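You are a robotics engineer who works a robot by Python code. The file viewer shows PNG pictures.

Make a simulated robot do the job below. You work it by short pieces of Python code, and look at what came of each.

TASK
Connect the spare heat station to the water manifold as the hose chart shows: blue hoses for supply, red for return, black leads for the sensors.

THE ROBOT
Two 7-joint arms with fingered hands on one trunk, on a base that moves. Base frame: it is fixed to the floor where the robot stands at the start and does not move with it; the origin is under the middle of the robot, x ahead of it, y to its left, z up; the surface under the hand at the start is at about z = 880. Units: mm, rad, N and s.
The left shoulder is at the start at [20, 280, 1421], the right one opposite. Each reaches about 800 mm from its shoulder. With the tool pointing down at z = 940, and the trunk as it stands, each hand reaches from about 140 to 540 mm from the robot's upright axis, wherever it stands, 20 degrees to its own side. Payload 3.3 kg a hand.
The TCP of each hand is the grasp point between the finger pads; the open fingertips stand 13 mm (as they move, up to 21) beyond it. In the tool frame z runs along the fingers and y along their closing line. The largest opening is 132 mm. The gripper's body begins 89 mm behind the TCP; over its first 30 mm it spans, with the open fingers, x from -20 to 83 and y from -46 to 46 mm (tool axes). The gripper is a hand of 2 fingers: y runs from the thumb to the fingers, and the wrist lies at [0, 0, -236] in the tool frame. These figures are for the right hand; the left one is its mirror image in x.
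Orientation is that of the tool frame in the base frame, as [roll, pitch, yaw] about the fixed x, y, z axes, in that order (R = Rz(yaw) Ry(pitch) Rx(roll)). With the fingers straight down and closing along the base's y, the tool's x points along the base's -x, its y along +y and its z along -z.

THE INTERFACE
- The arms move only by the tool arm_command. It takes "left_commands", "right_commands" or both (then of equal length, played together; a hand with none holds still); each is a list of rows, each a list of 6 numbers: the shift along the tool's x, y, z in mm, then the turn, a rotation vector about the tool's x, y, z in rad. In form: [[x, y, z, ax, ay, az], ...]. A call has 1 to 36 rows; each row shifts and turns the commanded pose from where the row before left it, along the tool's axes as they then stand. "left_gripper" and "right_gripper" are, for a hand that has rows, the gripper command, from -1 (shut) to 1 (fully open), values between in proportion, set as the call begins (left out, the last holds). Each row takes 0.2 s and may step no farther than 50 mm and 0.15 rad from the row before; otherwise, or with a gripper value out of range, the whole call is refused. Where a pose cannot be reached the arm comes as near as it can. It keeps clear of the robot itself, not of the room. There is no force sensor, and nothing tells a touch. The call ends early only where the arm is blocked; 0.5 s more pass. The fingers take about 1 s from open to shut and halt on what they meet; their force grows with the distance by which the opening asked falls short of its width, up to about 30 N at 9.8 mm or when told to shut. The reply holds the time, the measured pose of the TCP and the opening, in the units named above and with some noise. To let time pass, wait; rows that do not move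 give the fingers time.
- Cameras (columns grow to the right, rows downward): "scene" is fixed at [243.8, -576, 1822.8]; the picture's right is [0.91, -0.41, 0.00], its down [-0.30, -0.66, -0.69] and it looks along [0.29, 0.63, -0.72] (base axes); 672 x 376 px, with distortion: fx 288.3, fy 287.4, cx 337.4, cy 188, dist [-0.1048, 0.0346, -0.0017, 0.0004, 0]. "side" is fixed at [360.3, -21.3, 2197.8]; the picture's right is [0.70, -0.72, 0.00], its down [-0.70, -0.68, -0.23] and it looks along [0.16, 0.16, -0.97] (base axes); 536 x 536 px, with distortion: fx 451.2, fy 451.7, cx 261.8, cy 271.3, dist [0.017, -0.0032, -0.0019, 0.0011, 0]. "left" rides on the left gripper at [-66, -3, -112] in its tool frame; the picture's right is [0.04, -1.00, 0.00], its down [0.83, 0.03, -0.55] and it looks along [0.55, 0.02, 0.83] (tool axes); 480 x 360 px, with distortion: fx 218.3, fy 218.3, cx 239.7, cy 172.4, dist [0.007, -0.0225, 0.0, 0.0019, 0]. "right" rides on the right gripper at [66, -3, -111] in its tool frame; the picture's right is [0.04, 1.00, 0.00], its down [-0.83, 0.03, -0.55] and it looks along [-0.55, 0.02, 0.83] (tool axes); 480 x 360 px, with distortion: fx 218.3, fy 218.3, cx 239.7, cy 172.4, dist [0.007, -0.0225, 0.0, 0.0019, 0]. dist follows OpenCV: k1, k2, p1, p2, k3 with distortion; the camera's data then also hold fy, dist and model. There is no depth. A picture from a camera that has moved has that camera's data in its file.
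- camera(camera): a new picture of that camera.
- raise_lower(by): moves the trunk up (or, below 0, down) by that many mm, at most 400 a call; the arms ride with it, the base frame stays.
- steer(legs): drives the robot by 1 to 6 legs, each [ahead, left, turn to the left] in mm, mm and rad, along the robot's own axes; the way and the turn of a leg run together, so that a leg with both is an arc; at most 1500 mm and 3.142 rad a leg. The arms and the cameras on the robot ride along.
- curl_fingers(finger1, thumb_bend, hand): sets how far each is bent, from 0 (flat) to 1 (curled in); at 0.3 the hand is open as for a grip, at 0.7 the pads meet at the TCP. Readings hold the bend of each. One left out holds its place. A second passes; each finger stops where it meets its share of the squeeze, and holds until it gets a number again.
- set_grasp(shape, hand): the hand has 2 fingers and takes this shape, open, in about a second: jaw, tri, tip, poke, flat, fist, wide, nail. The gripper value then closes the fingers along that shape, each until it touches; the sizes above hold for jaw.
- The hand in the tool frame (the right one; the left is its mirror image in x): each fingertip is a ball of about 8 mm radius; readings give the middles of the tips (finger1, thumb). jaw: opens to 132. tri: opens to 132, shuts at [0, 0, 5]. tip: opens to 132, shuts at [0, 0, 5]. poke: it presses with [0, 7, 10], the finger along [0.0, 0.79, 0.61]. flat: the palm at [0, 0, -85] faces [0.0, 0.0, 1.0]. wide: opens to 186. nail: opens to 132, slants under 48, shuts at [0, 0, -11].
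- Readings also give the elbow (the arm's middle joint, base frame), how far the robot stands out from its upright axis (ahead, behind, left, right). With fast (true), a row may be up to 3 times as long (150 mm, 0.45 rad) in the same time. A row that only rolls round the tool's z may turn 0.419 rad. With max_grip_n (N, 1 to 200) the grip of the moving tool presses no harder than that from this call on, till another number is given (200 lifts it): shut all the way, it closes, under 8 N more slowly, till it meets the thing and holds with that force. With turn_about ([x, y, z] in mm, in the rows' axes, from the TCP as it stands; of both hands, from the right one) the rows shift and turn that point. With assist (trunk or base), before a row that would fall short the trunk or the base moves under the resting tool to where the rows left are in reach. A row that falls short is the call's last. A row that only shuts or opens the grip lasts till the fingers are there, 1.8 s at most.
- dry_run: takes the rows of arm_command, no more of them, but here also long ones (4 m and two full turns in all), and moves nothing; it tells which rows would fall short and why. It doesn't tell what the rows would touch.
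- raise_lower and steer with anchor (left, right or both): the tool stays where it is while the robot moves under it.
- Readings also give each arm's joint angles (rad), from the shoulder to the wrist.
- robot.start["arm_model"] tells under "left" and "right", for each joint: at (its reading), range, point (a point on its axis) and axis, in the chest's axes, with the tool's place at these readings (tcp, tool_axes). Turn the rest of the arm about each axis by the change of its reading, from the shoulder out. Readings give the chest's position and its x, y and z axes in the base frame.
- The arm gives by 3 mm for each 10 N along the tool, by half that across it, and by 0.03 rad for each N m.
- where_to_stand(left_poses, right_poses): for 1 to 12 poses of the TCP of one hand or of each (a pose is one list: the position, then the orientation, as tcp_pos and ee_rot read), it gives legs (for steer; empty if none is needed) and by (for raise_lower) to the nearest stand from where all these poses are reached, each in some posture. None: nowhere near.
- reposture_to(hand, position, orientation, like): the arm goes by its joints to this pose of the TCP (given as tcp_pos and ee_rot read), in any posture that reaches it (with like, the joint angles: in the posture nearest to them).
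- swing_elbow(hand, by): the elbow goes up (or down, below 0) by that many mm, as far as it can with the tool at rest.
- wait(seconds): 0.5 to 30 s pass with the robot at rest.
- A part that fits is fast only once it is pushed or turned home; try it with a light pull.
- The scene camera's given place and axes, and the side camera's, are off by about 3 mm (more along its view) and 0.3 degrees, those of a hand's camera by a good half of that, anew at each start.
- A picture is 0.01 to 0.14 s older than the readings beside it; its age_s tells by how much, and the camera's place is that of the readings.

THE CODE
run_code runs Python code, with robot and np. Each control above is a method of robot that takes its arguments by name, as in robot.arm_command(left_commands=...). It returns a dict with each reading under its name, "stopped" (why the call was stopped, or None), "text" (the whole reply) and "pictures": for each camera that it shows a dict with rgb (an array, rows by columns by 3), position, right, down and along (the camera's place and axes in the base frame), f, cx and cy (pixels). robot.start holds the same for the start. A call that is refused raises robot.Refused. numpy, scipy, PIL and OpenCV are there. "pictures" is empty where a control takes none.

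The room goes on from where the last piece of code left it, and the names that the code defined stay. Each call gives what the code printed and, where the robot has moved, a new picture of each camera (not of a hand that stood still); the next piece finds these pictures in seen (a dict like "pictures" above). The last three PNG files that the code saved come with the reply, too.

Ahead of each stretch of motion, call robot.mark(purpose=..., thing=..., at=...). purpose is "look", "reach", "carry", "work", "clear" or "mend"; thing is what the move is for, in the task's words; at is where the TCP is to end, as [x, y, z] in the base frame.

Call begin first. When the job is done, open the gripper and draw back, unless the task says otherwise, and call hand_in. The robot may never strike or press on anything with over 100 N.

Request:
begin()

```text
The code runs in /workdir/runs/start0.
t: 0.0
left_tcp_pos: [402.9, 297.0, 1264.3]
left_ee_rot: [-3.141, 0.0, -3.141]
left_grip_width: 131.9
left_shape: jaw
left_bend: [0.3, 0.3]
left_fingertips: [[0.3, 73.6, 5.0], [-0.4, -75.3, 4.9]]
left_joint angles: [2.231, 0.585, -2.023, 1.674, -1.463, 0.525, -2.149]
left_elbow: [230.1, 418.3, 1568.4]
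right_tcp_pos: [346.9, 3.4, 1369.6]
right_ee_rot: [-3.141, -0.003, -3.141]
right_grip_width: 132.1
right_shape: jaw
right_bend: [0.3, 0.3]
right_fingertips: [[-0.3, 73.7, 4.9], [0.1, -73.9, 4.9]]
right_joint angles: [2.644, -0.286, -2.196, 1.295, -0.805, 1.225, 1.751]
right_elbow: [164.2, -179.5, 1652.0]
trunk travel left (down, up): [-702.0, 59.0]
robot x, y, heading: [-3.9, 2.6, -0.004]
stands out: [494.0, 289.0, 496.0, 342.0]
chest position: [5.0, 2.3, 1419.7]
chest axes: [[1.0, 0.0, -0.004], [0.0, 1.0, -0.0016], [0.004, 0.0016, 1.0]]
at 0 s; pictures: scene, right, left, side
```

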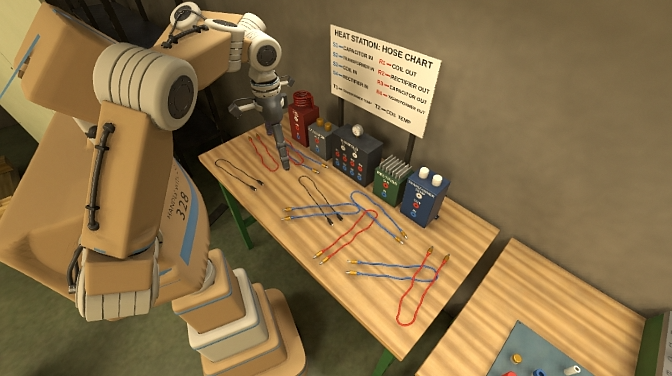

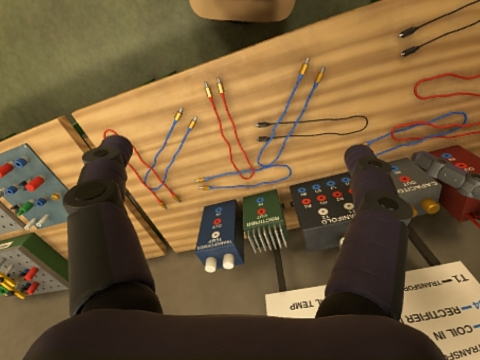

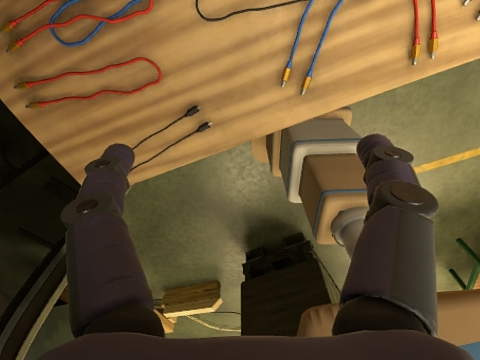

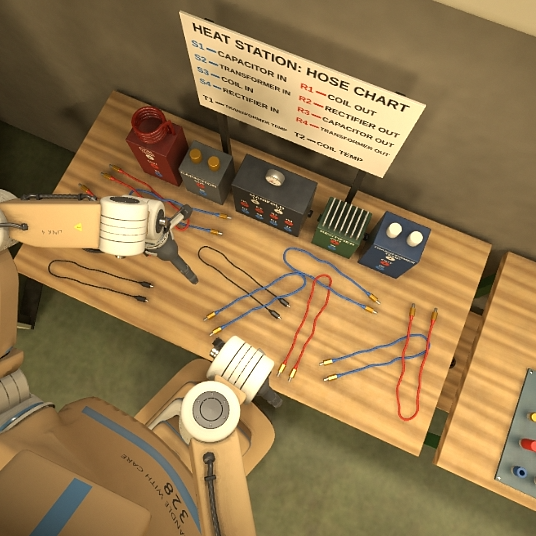

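```python
import cv2, numpy as np, os
from PIL import Image
print(os.getcwd())
S=robot.start
print(S.keys())
P=S['pictures']
for k,v in P.items():
    print(k,{a:(b if a!='rgb' else b.shape) for a,b in v.items()})
print(S['arm_model'])
def save(img,name,box=None,sc=3):
    a=img
    if box is not None:
        x0,y0,x1,y1=box
        a=img[y0:y1,x0:x1]
    a=cv2.resize(np.ascontiguousarray(a),None,fx=sc,fy=sc,interpolation=cv2.INTER_CUBIC)
    Image.fromarray(a).save(name)
save(P['side']['rgb'],'a.png',(160,0,440,200),5)
save(P['side']['rgb'],'b.png',(100,90,450,300),4)
save(P['scene']['rgb'],'c.png',(260,10,470,240),5)
```

```text
/workdir/runs/start0
dict_keys(['stopped', 'text', 't', 'left_tcp_pos', 'left_ee_rot', 'left_grip_width', 'left_shape', 'left_bend', 'left_fingertips', 'left_joint angles', 'left_elbow', 'right_tcp_pos', 'right_ee_rot', 'right_grip_width', 'right_shape', 'right_bend', 'right_fingertips', 'right_joint angles', 'right_elbow', 'trunk travel left (down, up)', 'robot x, y, heading', 'stands out', 'chest position', 'chest axes', 'pictures', 'arm_model'])
scene {'position': array([ 243.8, -576. , 1822.8]), 'right': array([ 0.91  , -0.4146,  0.    ]), 'down': array([-0.2999, -0.6583, -0.6904]), 'along': array([ 0.2862,  0.6283, -0.7234]), 'f': 288.3, 'cx': 337.4, 'cy': 188.0, 'fy': 287.4, 'dist': array([-0.1048,  0.0346, -0.0017,  0.0004,  0.    ]), 'model': 'radial', 'age_s': 0.037, 'rgb': (376, 672, 3)}
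right {'position': array([2.8140e+02, 1.0000e+00, 1.4836e+03]), 'right': array([-0.0409,  0.9992, -0.0022]), 'down': array([0.8325, 0.0352, 0.5529]), 'along': array([ 0.5525,  0.0207, -0.8333]), 'f': 218.3, 'cx': 239.7, 'cy': 172.4, 'fy': 218.3, 'dist': array([ 0.007 , -0.0225,  0.    ,  0.0019,  0.    ]), 'model': 'radial', 'age_s': 0.034, 'rgb': (360, 480, 3)}
left {'position': array([ 469. ,  293.9, 1376. ]), 'right': array([-4.090e-02, -9.992e-01, -6.000e-04]), 'down': array([-0.833 ,  0.0337,  0.5523]), 'along': array([-0.5518,  0.0231, -0.8336]), 'f': 218.3, 'cx': 239.7, 'cy': 172.4, 'fy': 218.3, 'dist': array([ 0.007 , -0.0225,  0.    ,  0.0019,  0.    ]), 'model': 'radial', 'age_s': 0.033, 'rgb': (360, 480, 3)}
side {'position': array([ 360.3,  -21.3, 2197.8]), 'right': array([ 0.6963, -0.7178,  0.    ]), 'down': array([-0.6993, -0.6783, -0.2255]), 'along': array([ 0.1618,  0.157 , -0.9742]), 'f': 451.2, 'cx': 261.8, 'cy': 271.3, 'fy': 451.7, 'dist': array([ 0.017 , -0.0032, -0.0019,  0.0011,  0.    ]), 'model': 'radial', 'age_s': 0.033, 'rgb': (536, 536, 3)}
{'left': {'at': [2.23001, 0.58538, -2.02214, 1.67429, -1.46189, 0.52482, -2.14833], 'range': [[-1.15192, 2.96706], [-0.40143, 2.56563], [-2.56563, 2.56563], [0.03491, 2.51327], [-1.46608, 1.46608], [-2.00713, 2.00713], [-3.00197, 3.00197]], 'point': [[15.1, 211.9, 1.3], [15.1, 278.0, 1.4], [72.5, 326.2, 46.3], [225.2, 417.4, 149.9], [362.2, 271.7, 146.0], [392.3, 291.2, 85.0], [392.7, 291.4, 30.0]], 'axis': [[0.0, -1.0, -0.0016], [-0.6152, -0.0013, 0.7883], [-0.6571, -0.5517, -0.5137], [0.3636, 0.365, -0.8571], [-0.7218, -0.4713, -0.5069], [-0.5459, 0.8379, -0.0017], [-0.0066, -0.0023, 1.0]], 'slides': [False, False, False, False, False, False, False], 'tcp': [393.9, 291.8, -151.4], 'tool_axes': [[-1.0, 0.0001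, -0.0066], [0.0001, 1.0, 0.0023], [0.0066, 0.0023, -1.0]]}, 'right': {'at': [2.6447, -0.28606, -2.19632, 1.29521, -0.8039, 1.22592, 1.74987], 'range': [[-1.15192, 2.96706], [-0.40143, 2.56563], [-2.56563, 2.56563], [0.03491, 2.51327], [-1.46608, 1.46608], [-2.00713, 2.00713], [-3.00197, 3.00197]], 'point': [[15.1, -216.4, 0.6], [15.1, -282.5, 0.5], [54.8, -257.9, 74.4], [159.0, -178.7, 233.2], [270.3, -13.6, 214.4], [336.0, -1.6, 191.0], [336.4, -1.5, 136.0]], 'axis': [[0.0, -1.0, -0.0016], [0.8807, 0.0008, -0.4736], [0.4544, 0.2808, 0.8454], [-0.7922, 0.5613, 0.2394], [0.3265, 0.0584, 0.9434], [-0.1785, 0.9839, 0.0009], [0.0066, 0.0021, -1.0]], 'slides': [False, False, False, False, False, False, False], 'tcp': [337.6, -1.1, -45.4], 'tool_axes': [[-1.0, -0.0003, -0.0066], [-0.0003, 1.0, 0.0021], [0.0066, 0.0021, -1.0]]}}
at 0 s; pictures: a.png, b.png, c.png
```

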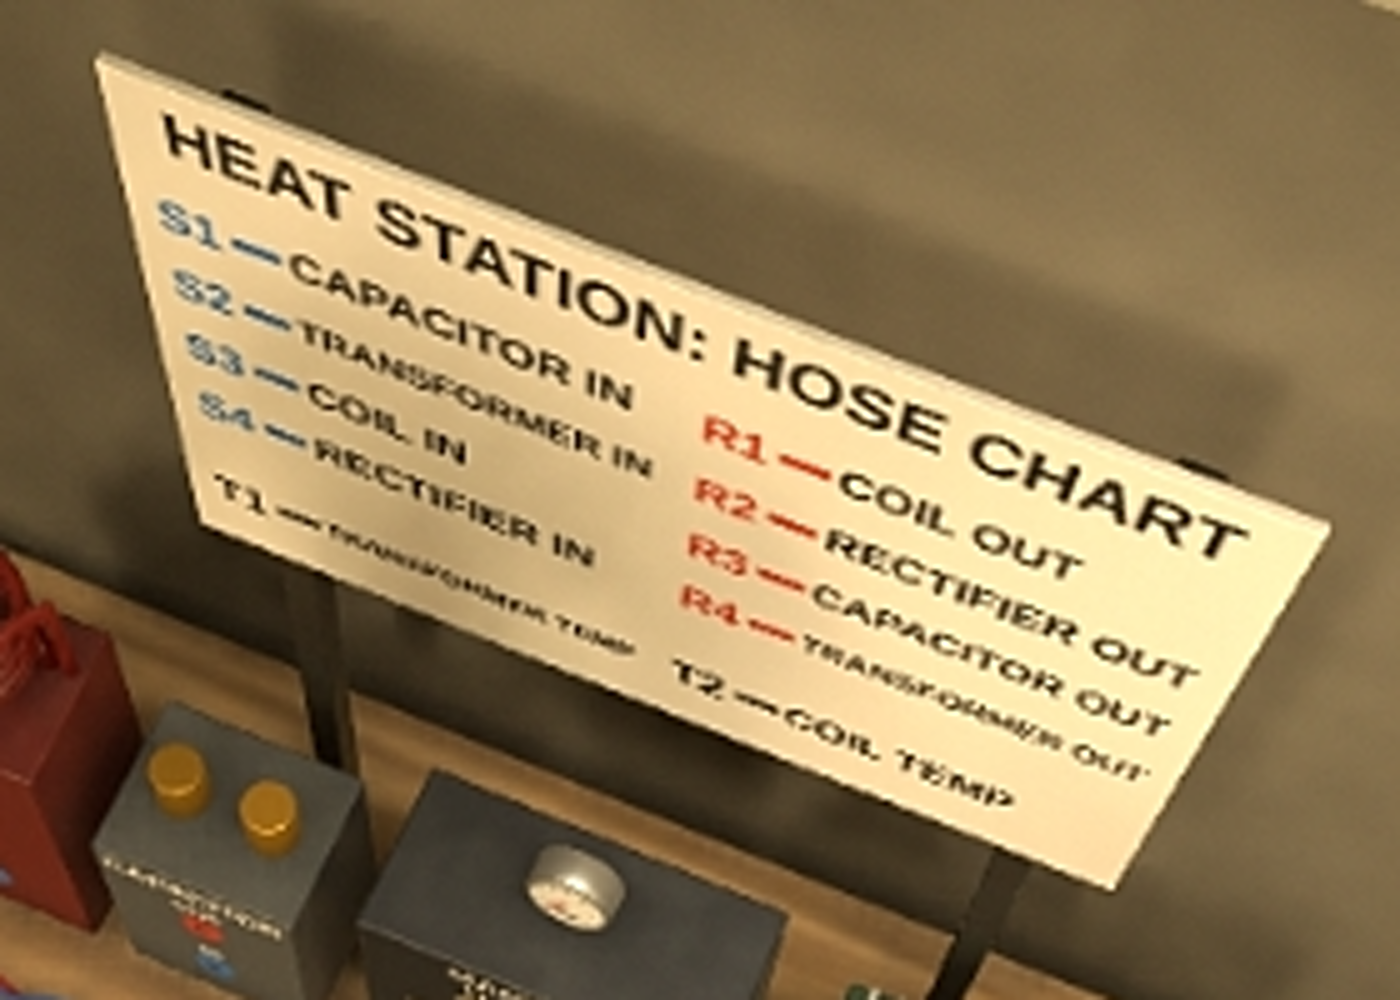

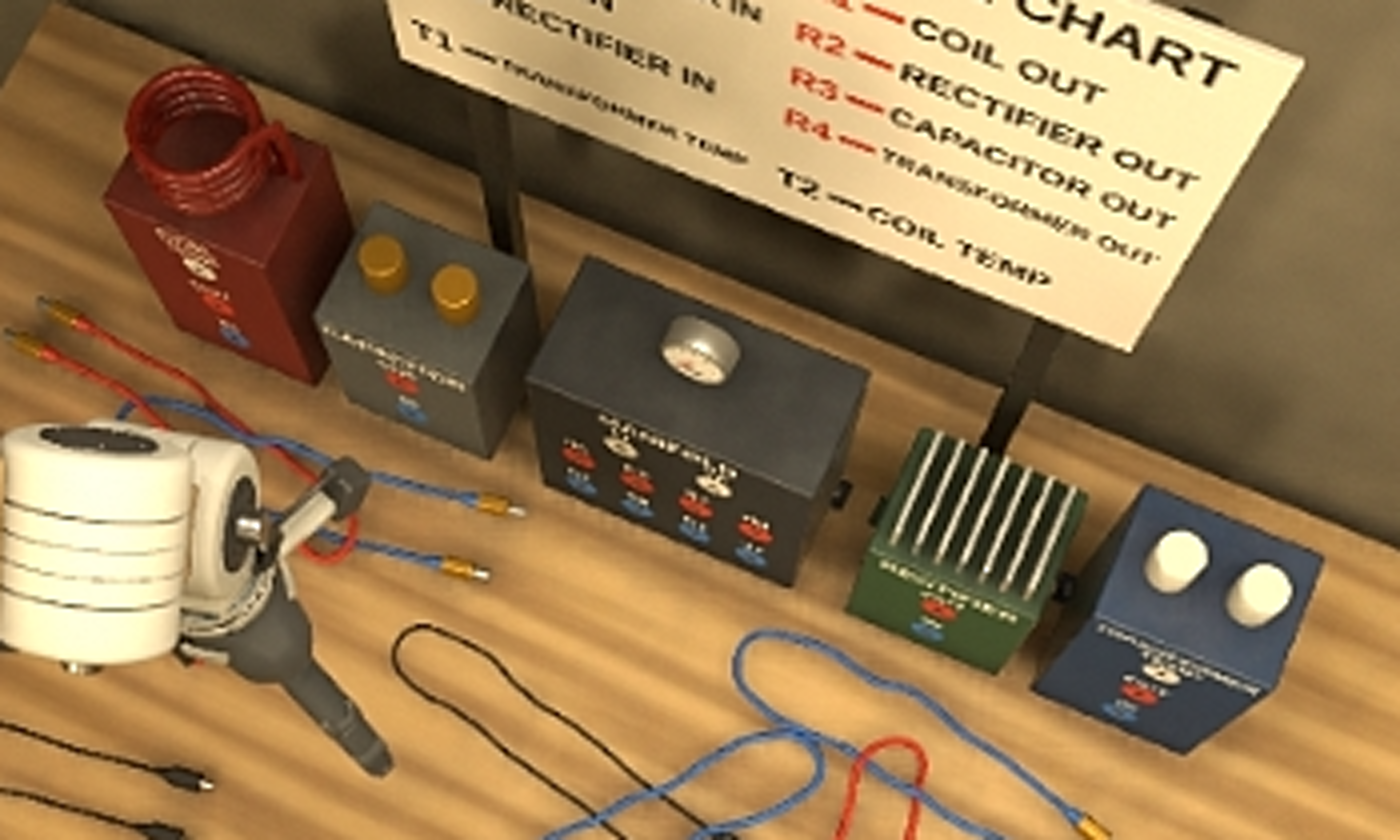

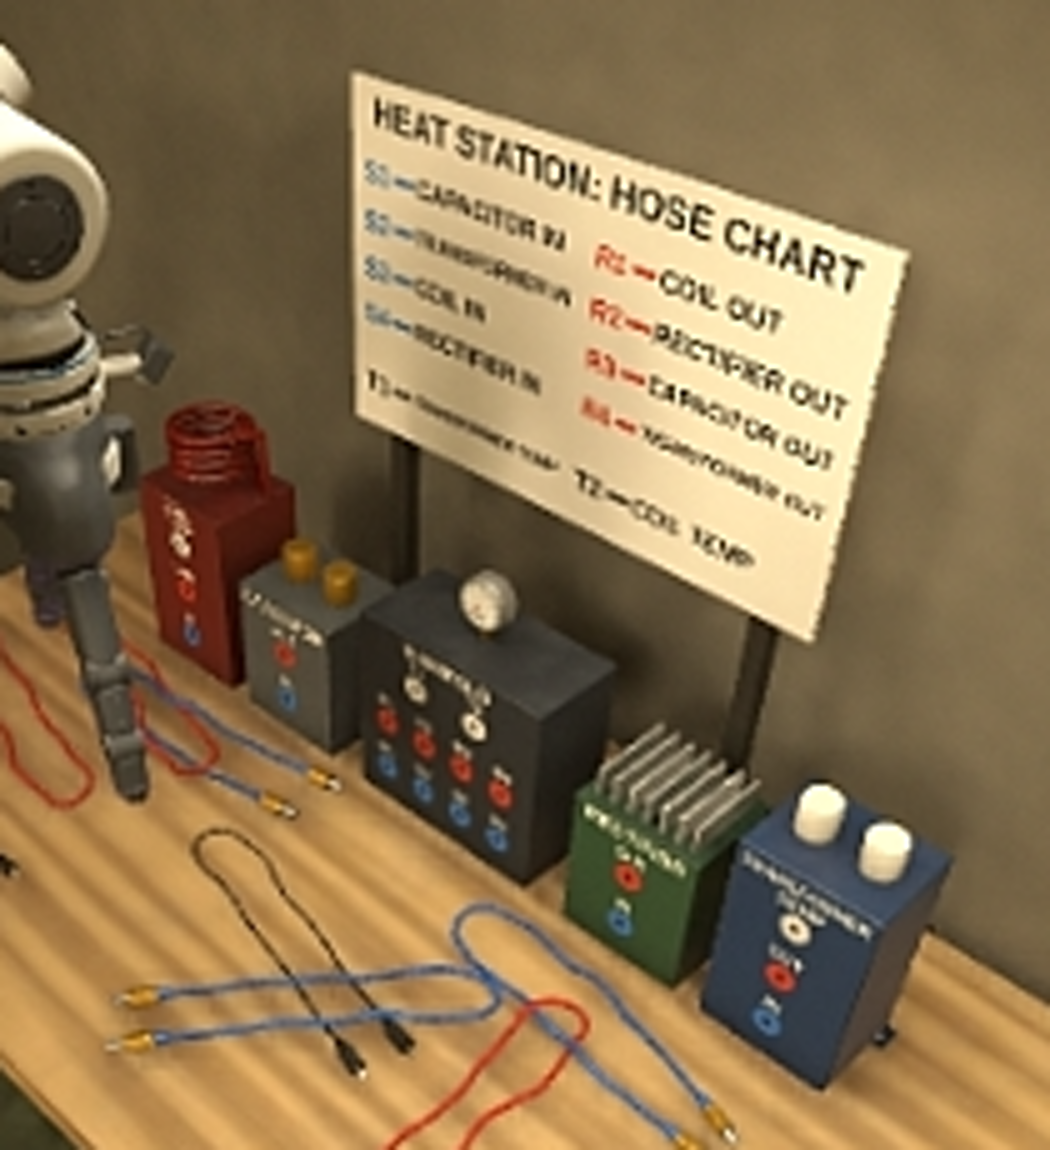

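```python
from scipy.spatial.transform import Rotation as Rot
from scipy.optimize import least_squares
np.set_printoptions(precision=2,suppress=True,linewidth=160)
def camR(c):
    R=np.array([c['right'],c['down'],c['along']],float)
    u,s,vt=np.linalg.svd(R); return u@vt
def Kof(c): return np.array([[c['f'],0,c['cx']],[0,c.get('fy',c['f']),c['cy']],[0,0,1.]])
def proj(c,X):
    X=np.asarray(X,float); sh=X.shape[:-1]
    p=(X.reshape(-1,3)-c['position'])@camR(c).T
    z=np.where(p[:,2]>1e-3,p[:,2],1e-3)
    x=p[:,0]/z;y=p[:,1]/z
    k1,k2,p1,p2,k3=c['dist']
    r2=x*x+y*y; r2c=np.minimum(r2,3.0)
    d=1+k1*r2c+k2*r2c**2+k3*r2c**3
    xd=x*d+2*p1*x*y+p2*(r2+2*x*x); yd=y*d+p1*(r2+2*y*y)+2*p2*x*y
    return np.stack([c['f']*xd+c['cx'],c.get('fy',c['f'])*yd+c['cy']],-1).reshape(sh+(2,))
def ray(c,uv):
    uv=np.asarray(uv,float).reshape(-1,1,2)
    n=cv2.undistortPointsIter(uv,Kof(c),np.array(c['dist'],float),None,None,(3,50,1e-9)).reshape(-1,2)
    d=np.c_[n,np.ones(len(n))]@camR(c)
    d/=np.linalg.norm(d,axis=1)[:,None]
    return d[0] if len(d)==1 else d
def onz(c,uv,z):
    d=np.atleast_2d(ray(c,uv)); t=(z-c['position'][2])/d[:,2]
    r=c['position']+d*t[:,None]
    return r[0] if len(r)==1 else r
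def tri(obs):
    A=np.zeros((3,3));b=np.zeros(3)
    for c,uv in obs:
        d=ray(c,uv);M=np.eye(3)-np.outer(d,d);A+=M;b+=M@c['position']
    X=np.linalg.solve(A,b)
    return X,[np.round(proj(c,X)-np.array(uv),1) for c,uv in obs]
def rect(c,O,U,V,ur,vr,s=1.0):
    # image of plane O+u U+v V ; columns u from ur[0] to ur[1], rows v from vr[0] to vr[1]
    us=np.linspace(ur[0],ur[1],int(abs(ur[1]-ur[0])*s)+1);vs=np.linspace(vr[0],vr[1],int(abs(vr[1]-vr[0])*s)+1)
    uu,vv=np.meshgrid(us,vs)
    X=np.array(O,float)+uu[...,None]*np.array(U,float)+vv[...,None]*np.array(V,float)
    m=proj(c,X).astype(np.float32)
    return cv2.remap(np.ascontiguousarray(c['rgb']),m[...,0],m[...,1],cv2.INTER_CUBIC)
save(P['right']['rgb'],'a.png',None,3)
save(P['left']['rgb'],'b.png',None,3)
save(P['side']['rgb'],'c.png',(0,80,536,470),3)
```

```text
at 0 s; pictures: a.png, b.png, c.png
```

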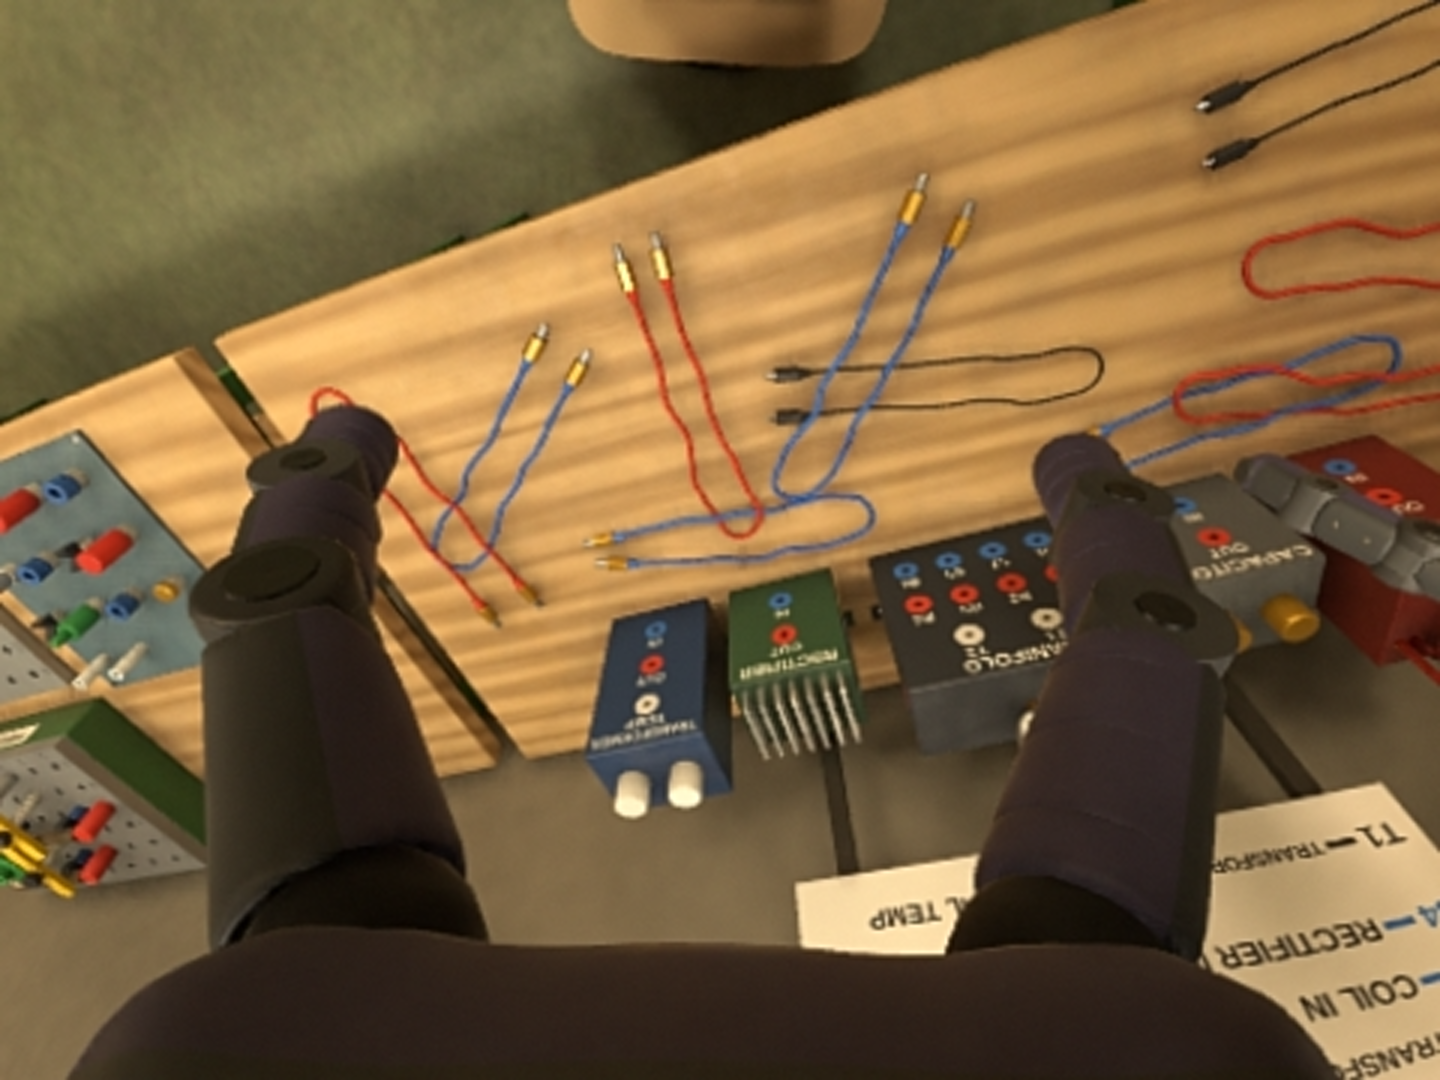

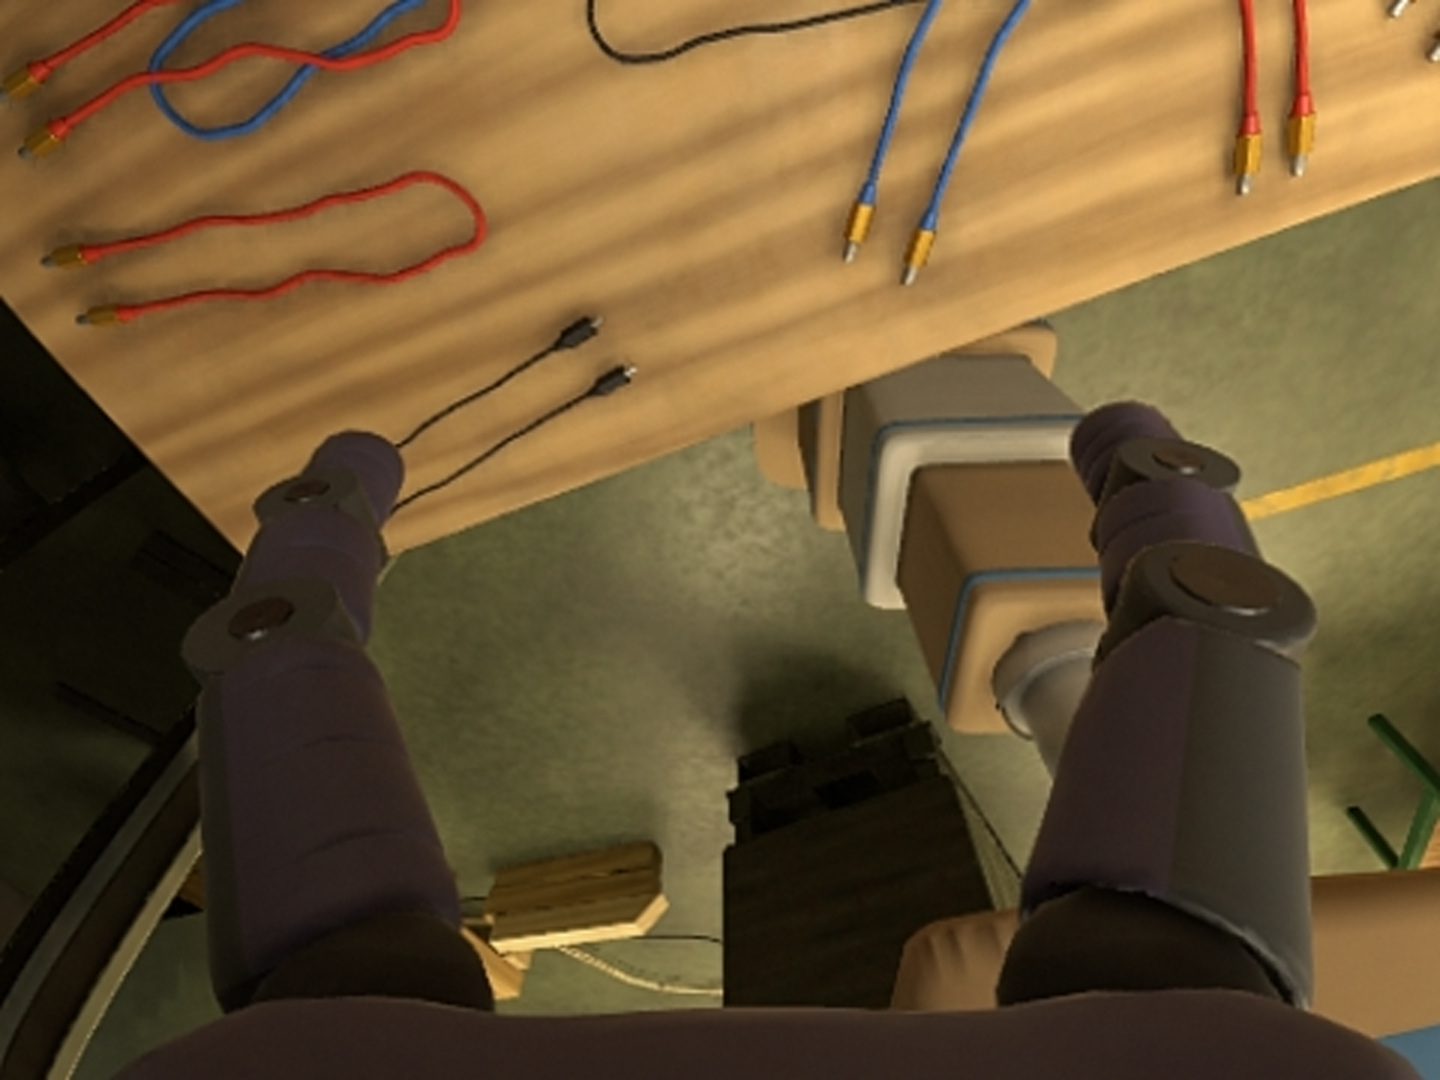

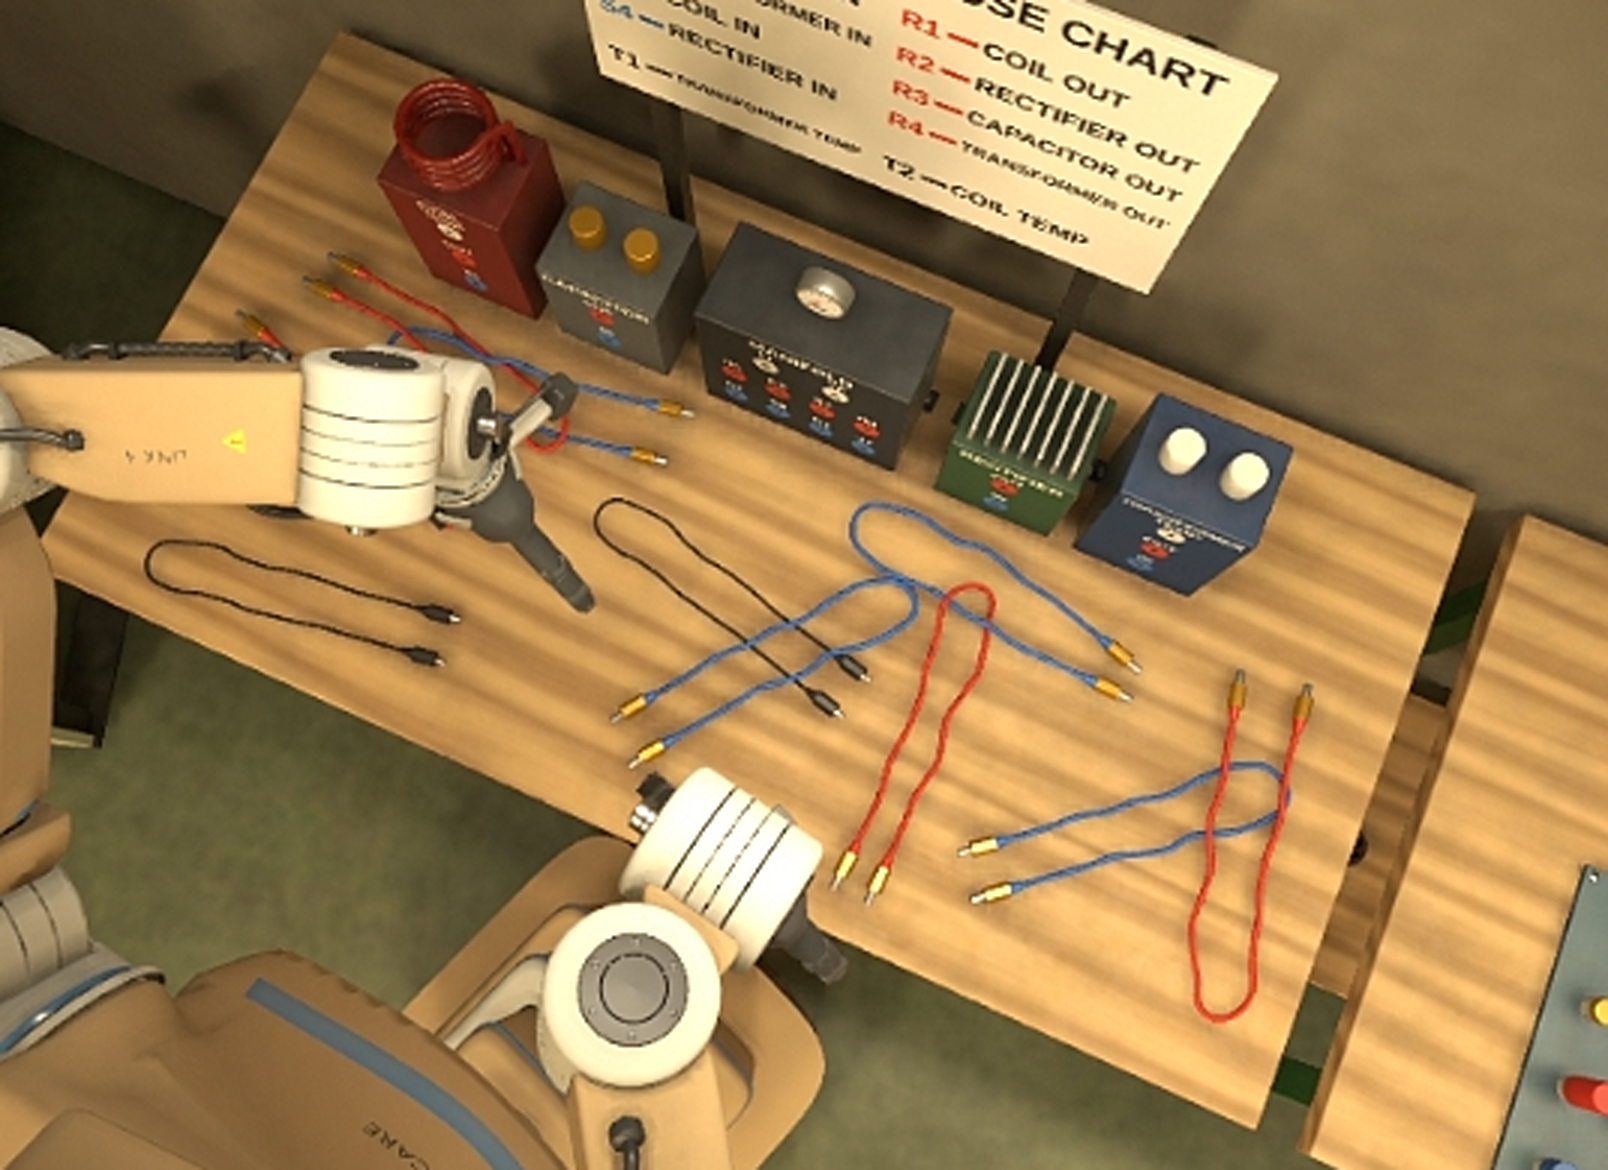

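```python
def snap(name,n=4):
    acc=None;poss=[];Rs=[]
    for i in range(n):
        r=robot.camera(camera=name)
        c=r['pictures'][name]
        acc=c['rgb'].astype(float) if acc is None else acc+c['rgb']
        poss.append(c['position']);Rs.append([c['right'],c['down'],c['along']])
    c=dict(c);c['rgb']=np.clip(acc/n+0.5,0,255).astype(np.uint8)
    c['position']=np.mean(poss,0);c['right'],c['down'],c['along']=np.mean(Rs,0)
    return c
C0={k:snap(k,6) for k in ['side','scene','right','left']}
for k in C0: print(k,C0[k]['position'],P[k]['position'])
def up(uv,sc,box=(0,0)): return (np.array(uv,float)+0.5)/sc-0.5+np.array(box[:2])
sd,sn,cr,cl=C0['side'],C0['scene'],C0['right'],C0['left']
# plug bodies
for nm,a,b,c_ in [('blueA1',(630,708),(958,231),(860,222)),('blueA2',(648,753),(912,205),(920,248)),('red1',(846,864),(661,263),(1248,153)),('red2',(877,880),(624,276),(1300,134))]:
    print(nm,tri([(sd,up(a,3,(0,80))),(cr,up(b,3)),(cl,up(c_,3))]))
for nm,a,b in [('front right corner',(1256,1127),(217,338)),('back right',(1474,494),(524,759))]:
    print(nm,tri([(sd,up(a,3,(0,80))),(cr,up(b,3))]))
for pt in [(1256,1127),(1474,494),(342,33),(60,580),(600,835)]:
    print(onz(sd,up(pt,3,(0,80)),880))
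```

```text
side [ 360.3  -21.3 2197.8] [ 360.3  -21.3 2197.8]
scene [ 243.8 -576.  1822.8] [ 243.8 -576.  1822.8]
right [ 281.4    1.  1483.6] [ 281.4    1.  1483.6]
left [ 469.   293.9 1376. ] [ 469.   293.9 1376. ]
blueA1 (array([380.02, 204.38, 885.24]), [array([ 1.4, -0.1]), array([-0.5,  1. ]), array([-1.8,  2.9])])
blueA2 (array([361.53, 160.95, 886.34]), [array([ 1.3, -0.2]), array([-0.6,  1. ]), array([-1.8,  2.8])])
red1 (array([416.24, -47.06, 889.75]), [array([0.4, 0.1]), array([-0.3,  1.4]), array([-1.9,  2.2])])
red2 (array([427.16, -78.57, 889.98]), [array([ 0.8, -0.1]), array([0.1, 0.9]), array([-1.7,  2.3])])
front right corner (array([ 506.9 , -482.63,  859.15]), [array([-0.1,  0.7]), array([0.6, 0.6])])
back right (array([1120.88, -251.84,  878.02]), [array([0.7, 1. ]), array([0.8, 0.2])])
[ 506.24 -474.46  880.  ]
[1120.78 -248.2   880.  ]
[676.23 963.72 880.  ]
[ 71.44 705.98 880.  ]
[271.71 141.39 880.  ]
at 0 s; pictures: none, as the robot has not moved
```

```python
TH=np.radians(20.1)
def setframe(th):
    global TH,EU,EV,RB
    TH=th;EU=np.array([np.cos(th),np.sin(th),0]);EV=np.array([-np.sin(th),np.cos(th),0]);RB=np.array([EU,EV,[0,0,1]]).T
setframe(TH)
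def W(p): return np.asarray(p,float)@RB.T
def B(p): return np.asarray(p,float)@RB
def topview(c,z=886,ur=(1000,280),vr=(720,-680),s=1.1,grid=100):
    im=rect(c,[0,0,z],EV,EU,vr,ur,s).copy()
    if grid:
        for v in range(int(np.ceil(min(vr)/grid))*grid,int(max(vr))+1,grid):
            x=int(round((vr[0]-v)*s));cv2.line(im,(x,0),(x,8),(255,255,255),1);cv2.putText(im,str(v),(x-12,22),0,0.45,(255,255,255),1)
            for u in range(int(np.ceil(min(ur)/grid))*grid,int(max(ur))+1,grid):
                y=int(round((ur[0]-u)*s));cv2.drawMarker(im,(x,y),(255,255,255),cv2.MARKER_CROSS,7,1)
        for u in range(int(np.ceil(min(ur)/grid))*grid,int(max(ur))+1,grid):
            y=int(round((ur[0]-u)*s));cv2.putText(im,str(u),(2,y+4),0,0.45,(255,255,255),1)
    return im
Image.fromarray(topview(sd)).save('a.png')
Image.fromarray(topview(cr)).save('b.png')
Image.fromarray(topview(cl)).save('c.png')
```

```text
at 0 s; pictures: a.png, b.png, c.png
```

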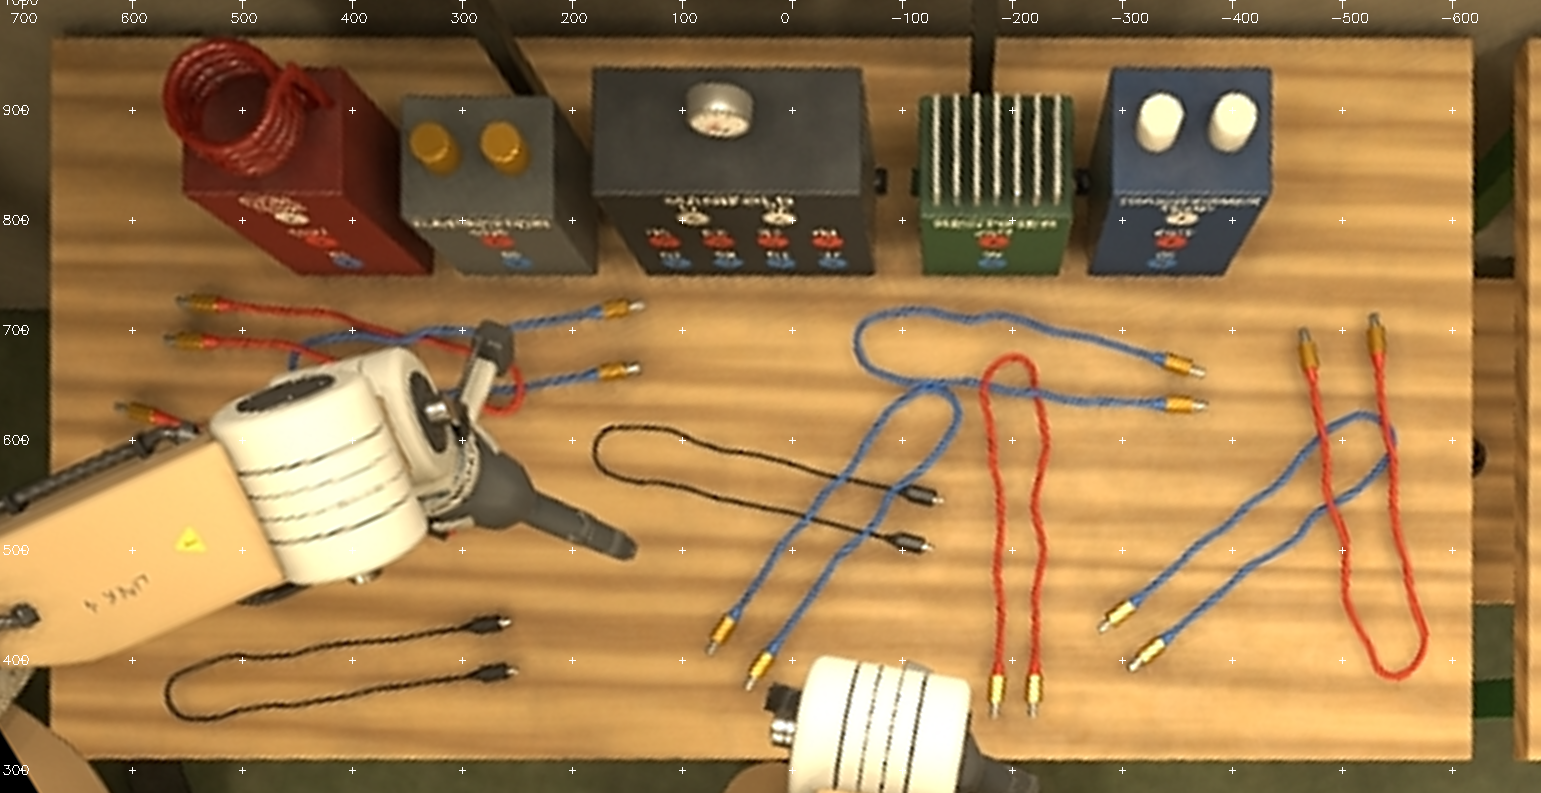

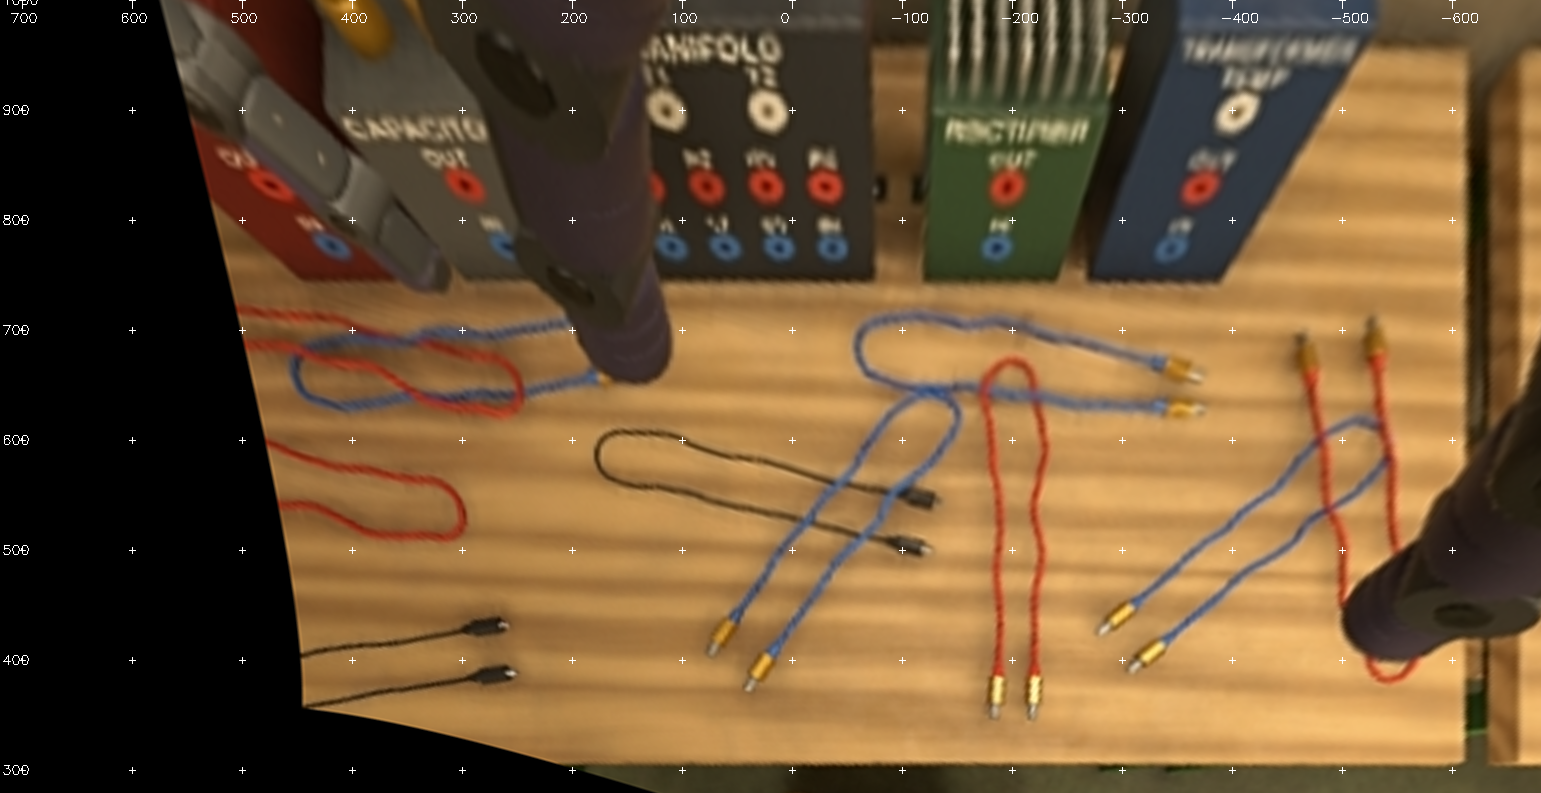

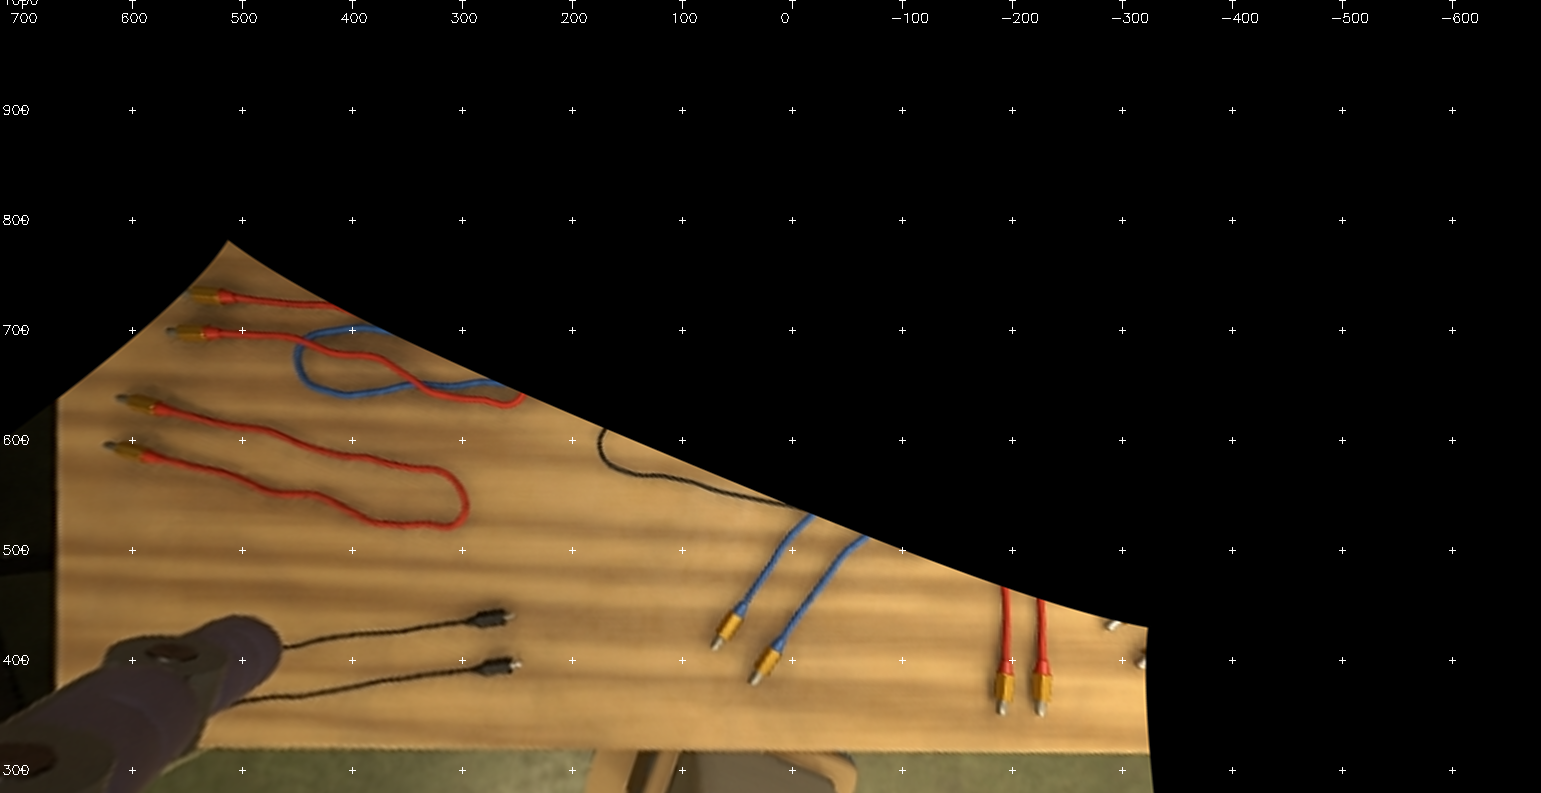

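```python
def frontview(c,u=750,vr=(480,-430),zr=(1110,860),s=1.7,grid=50):
    im=rect(c,W([u,0,0]),EV,[0,0,1],vr,zr,s).copy()
    if grid:
        for v in range(int(np.ceil(min(vr)/grid))*grid,int(max(vr))+1,grid):
            x=int(round((vr[0]-v)*s));cv2.line(im,(x,0),(x,8),(255,255,255),1);cv2.putText(im,str(v),(x-12,22),0,0.45,(255,255,255),1)
        for z in range(int(np.ceil(min(zr)/grid))*grid,int(max(zr))+1,grid):
            y=int(round((zr[0]-z)*s));cv2.putText(im,str(z),(10,y+4),0,0.45,(255,255,255),1);cv2.line(im,(0,y),(8,y),(255,255,255),1)
    return im
Image.fromarray(np.vstack([frontview(c,747) for c in (sd,sn,cr)])).save('a.png')
Image.fromarray(topview(sn)).save('b.png')
```

```text
at 0 s; pictures: a.png, b.png
```

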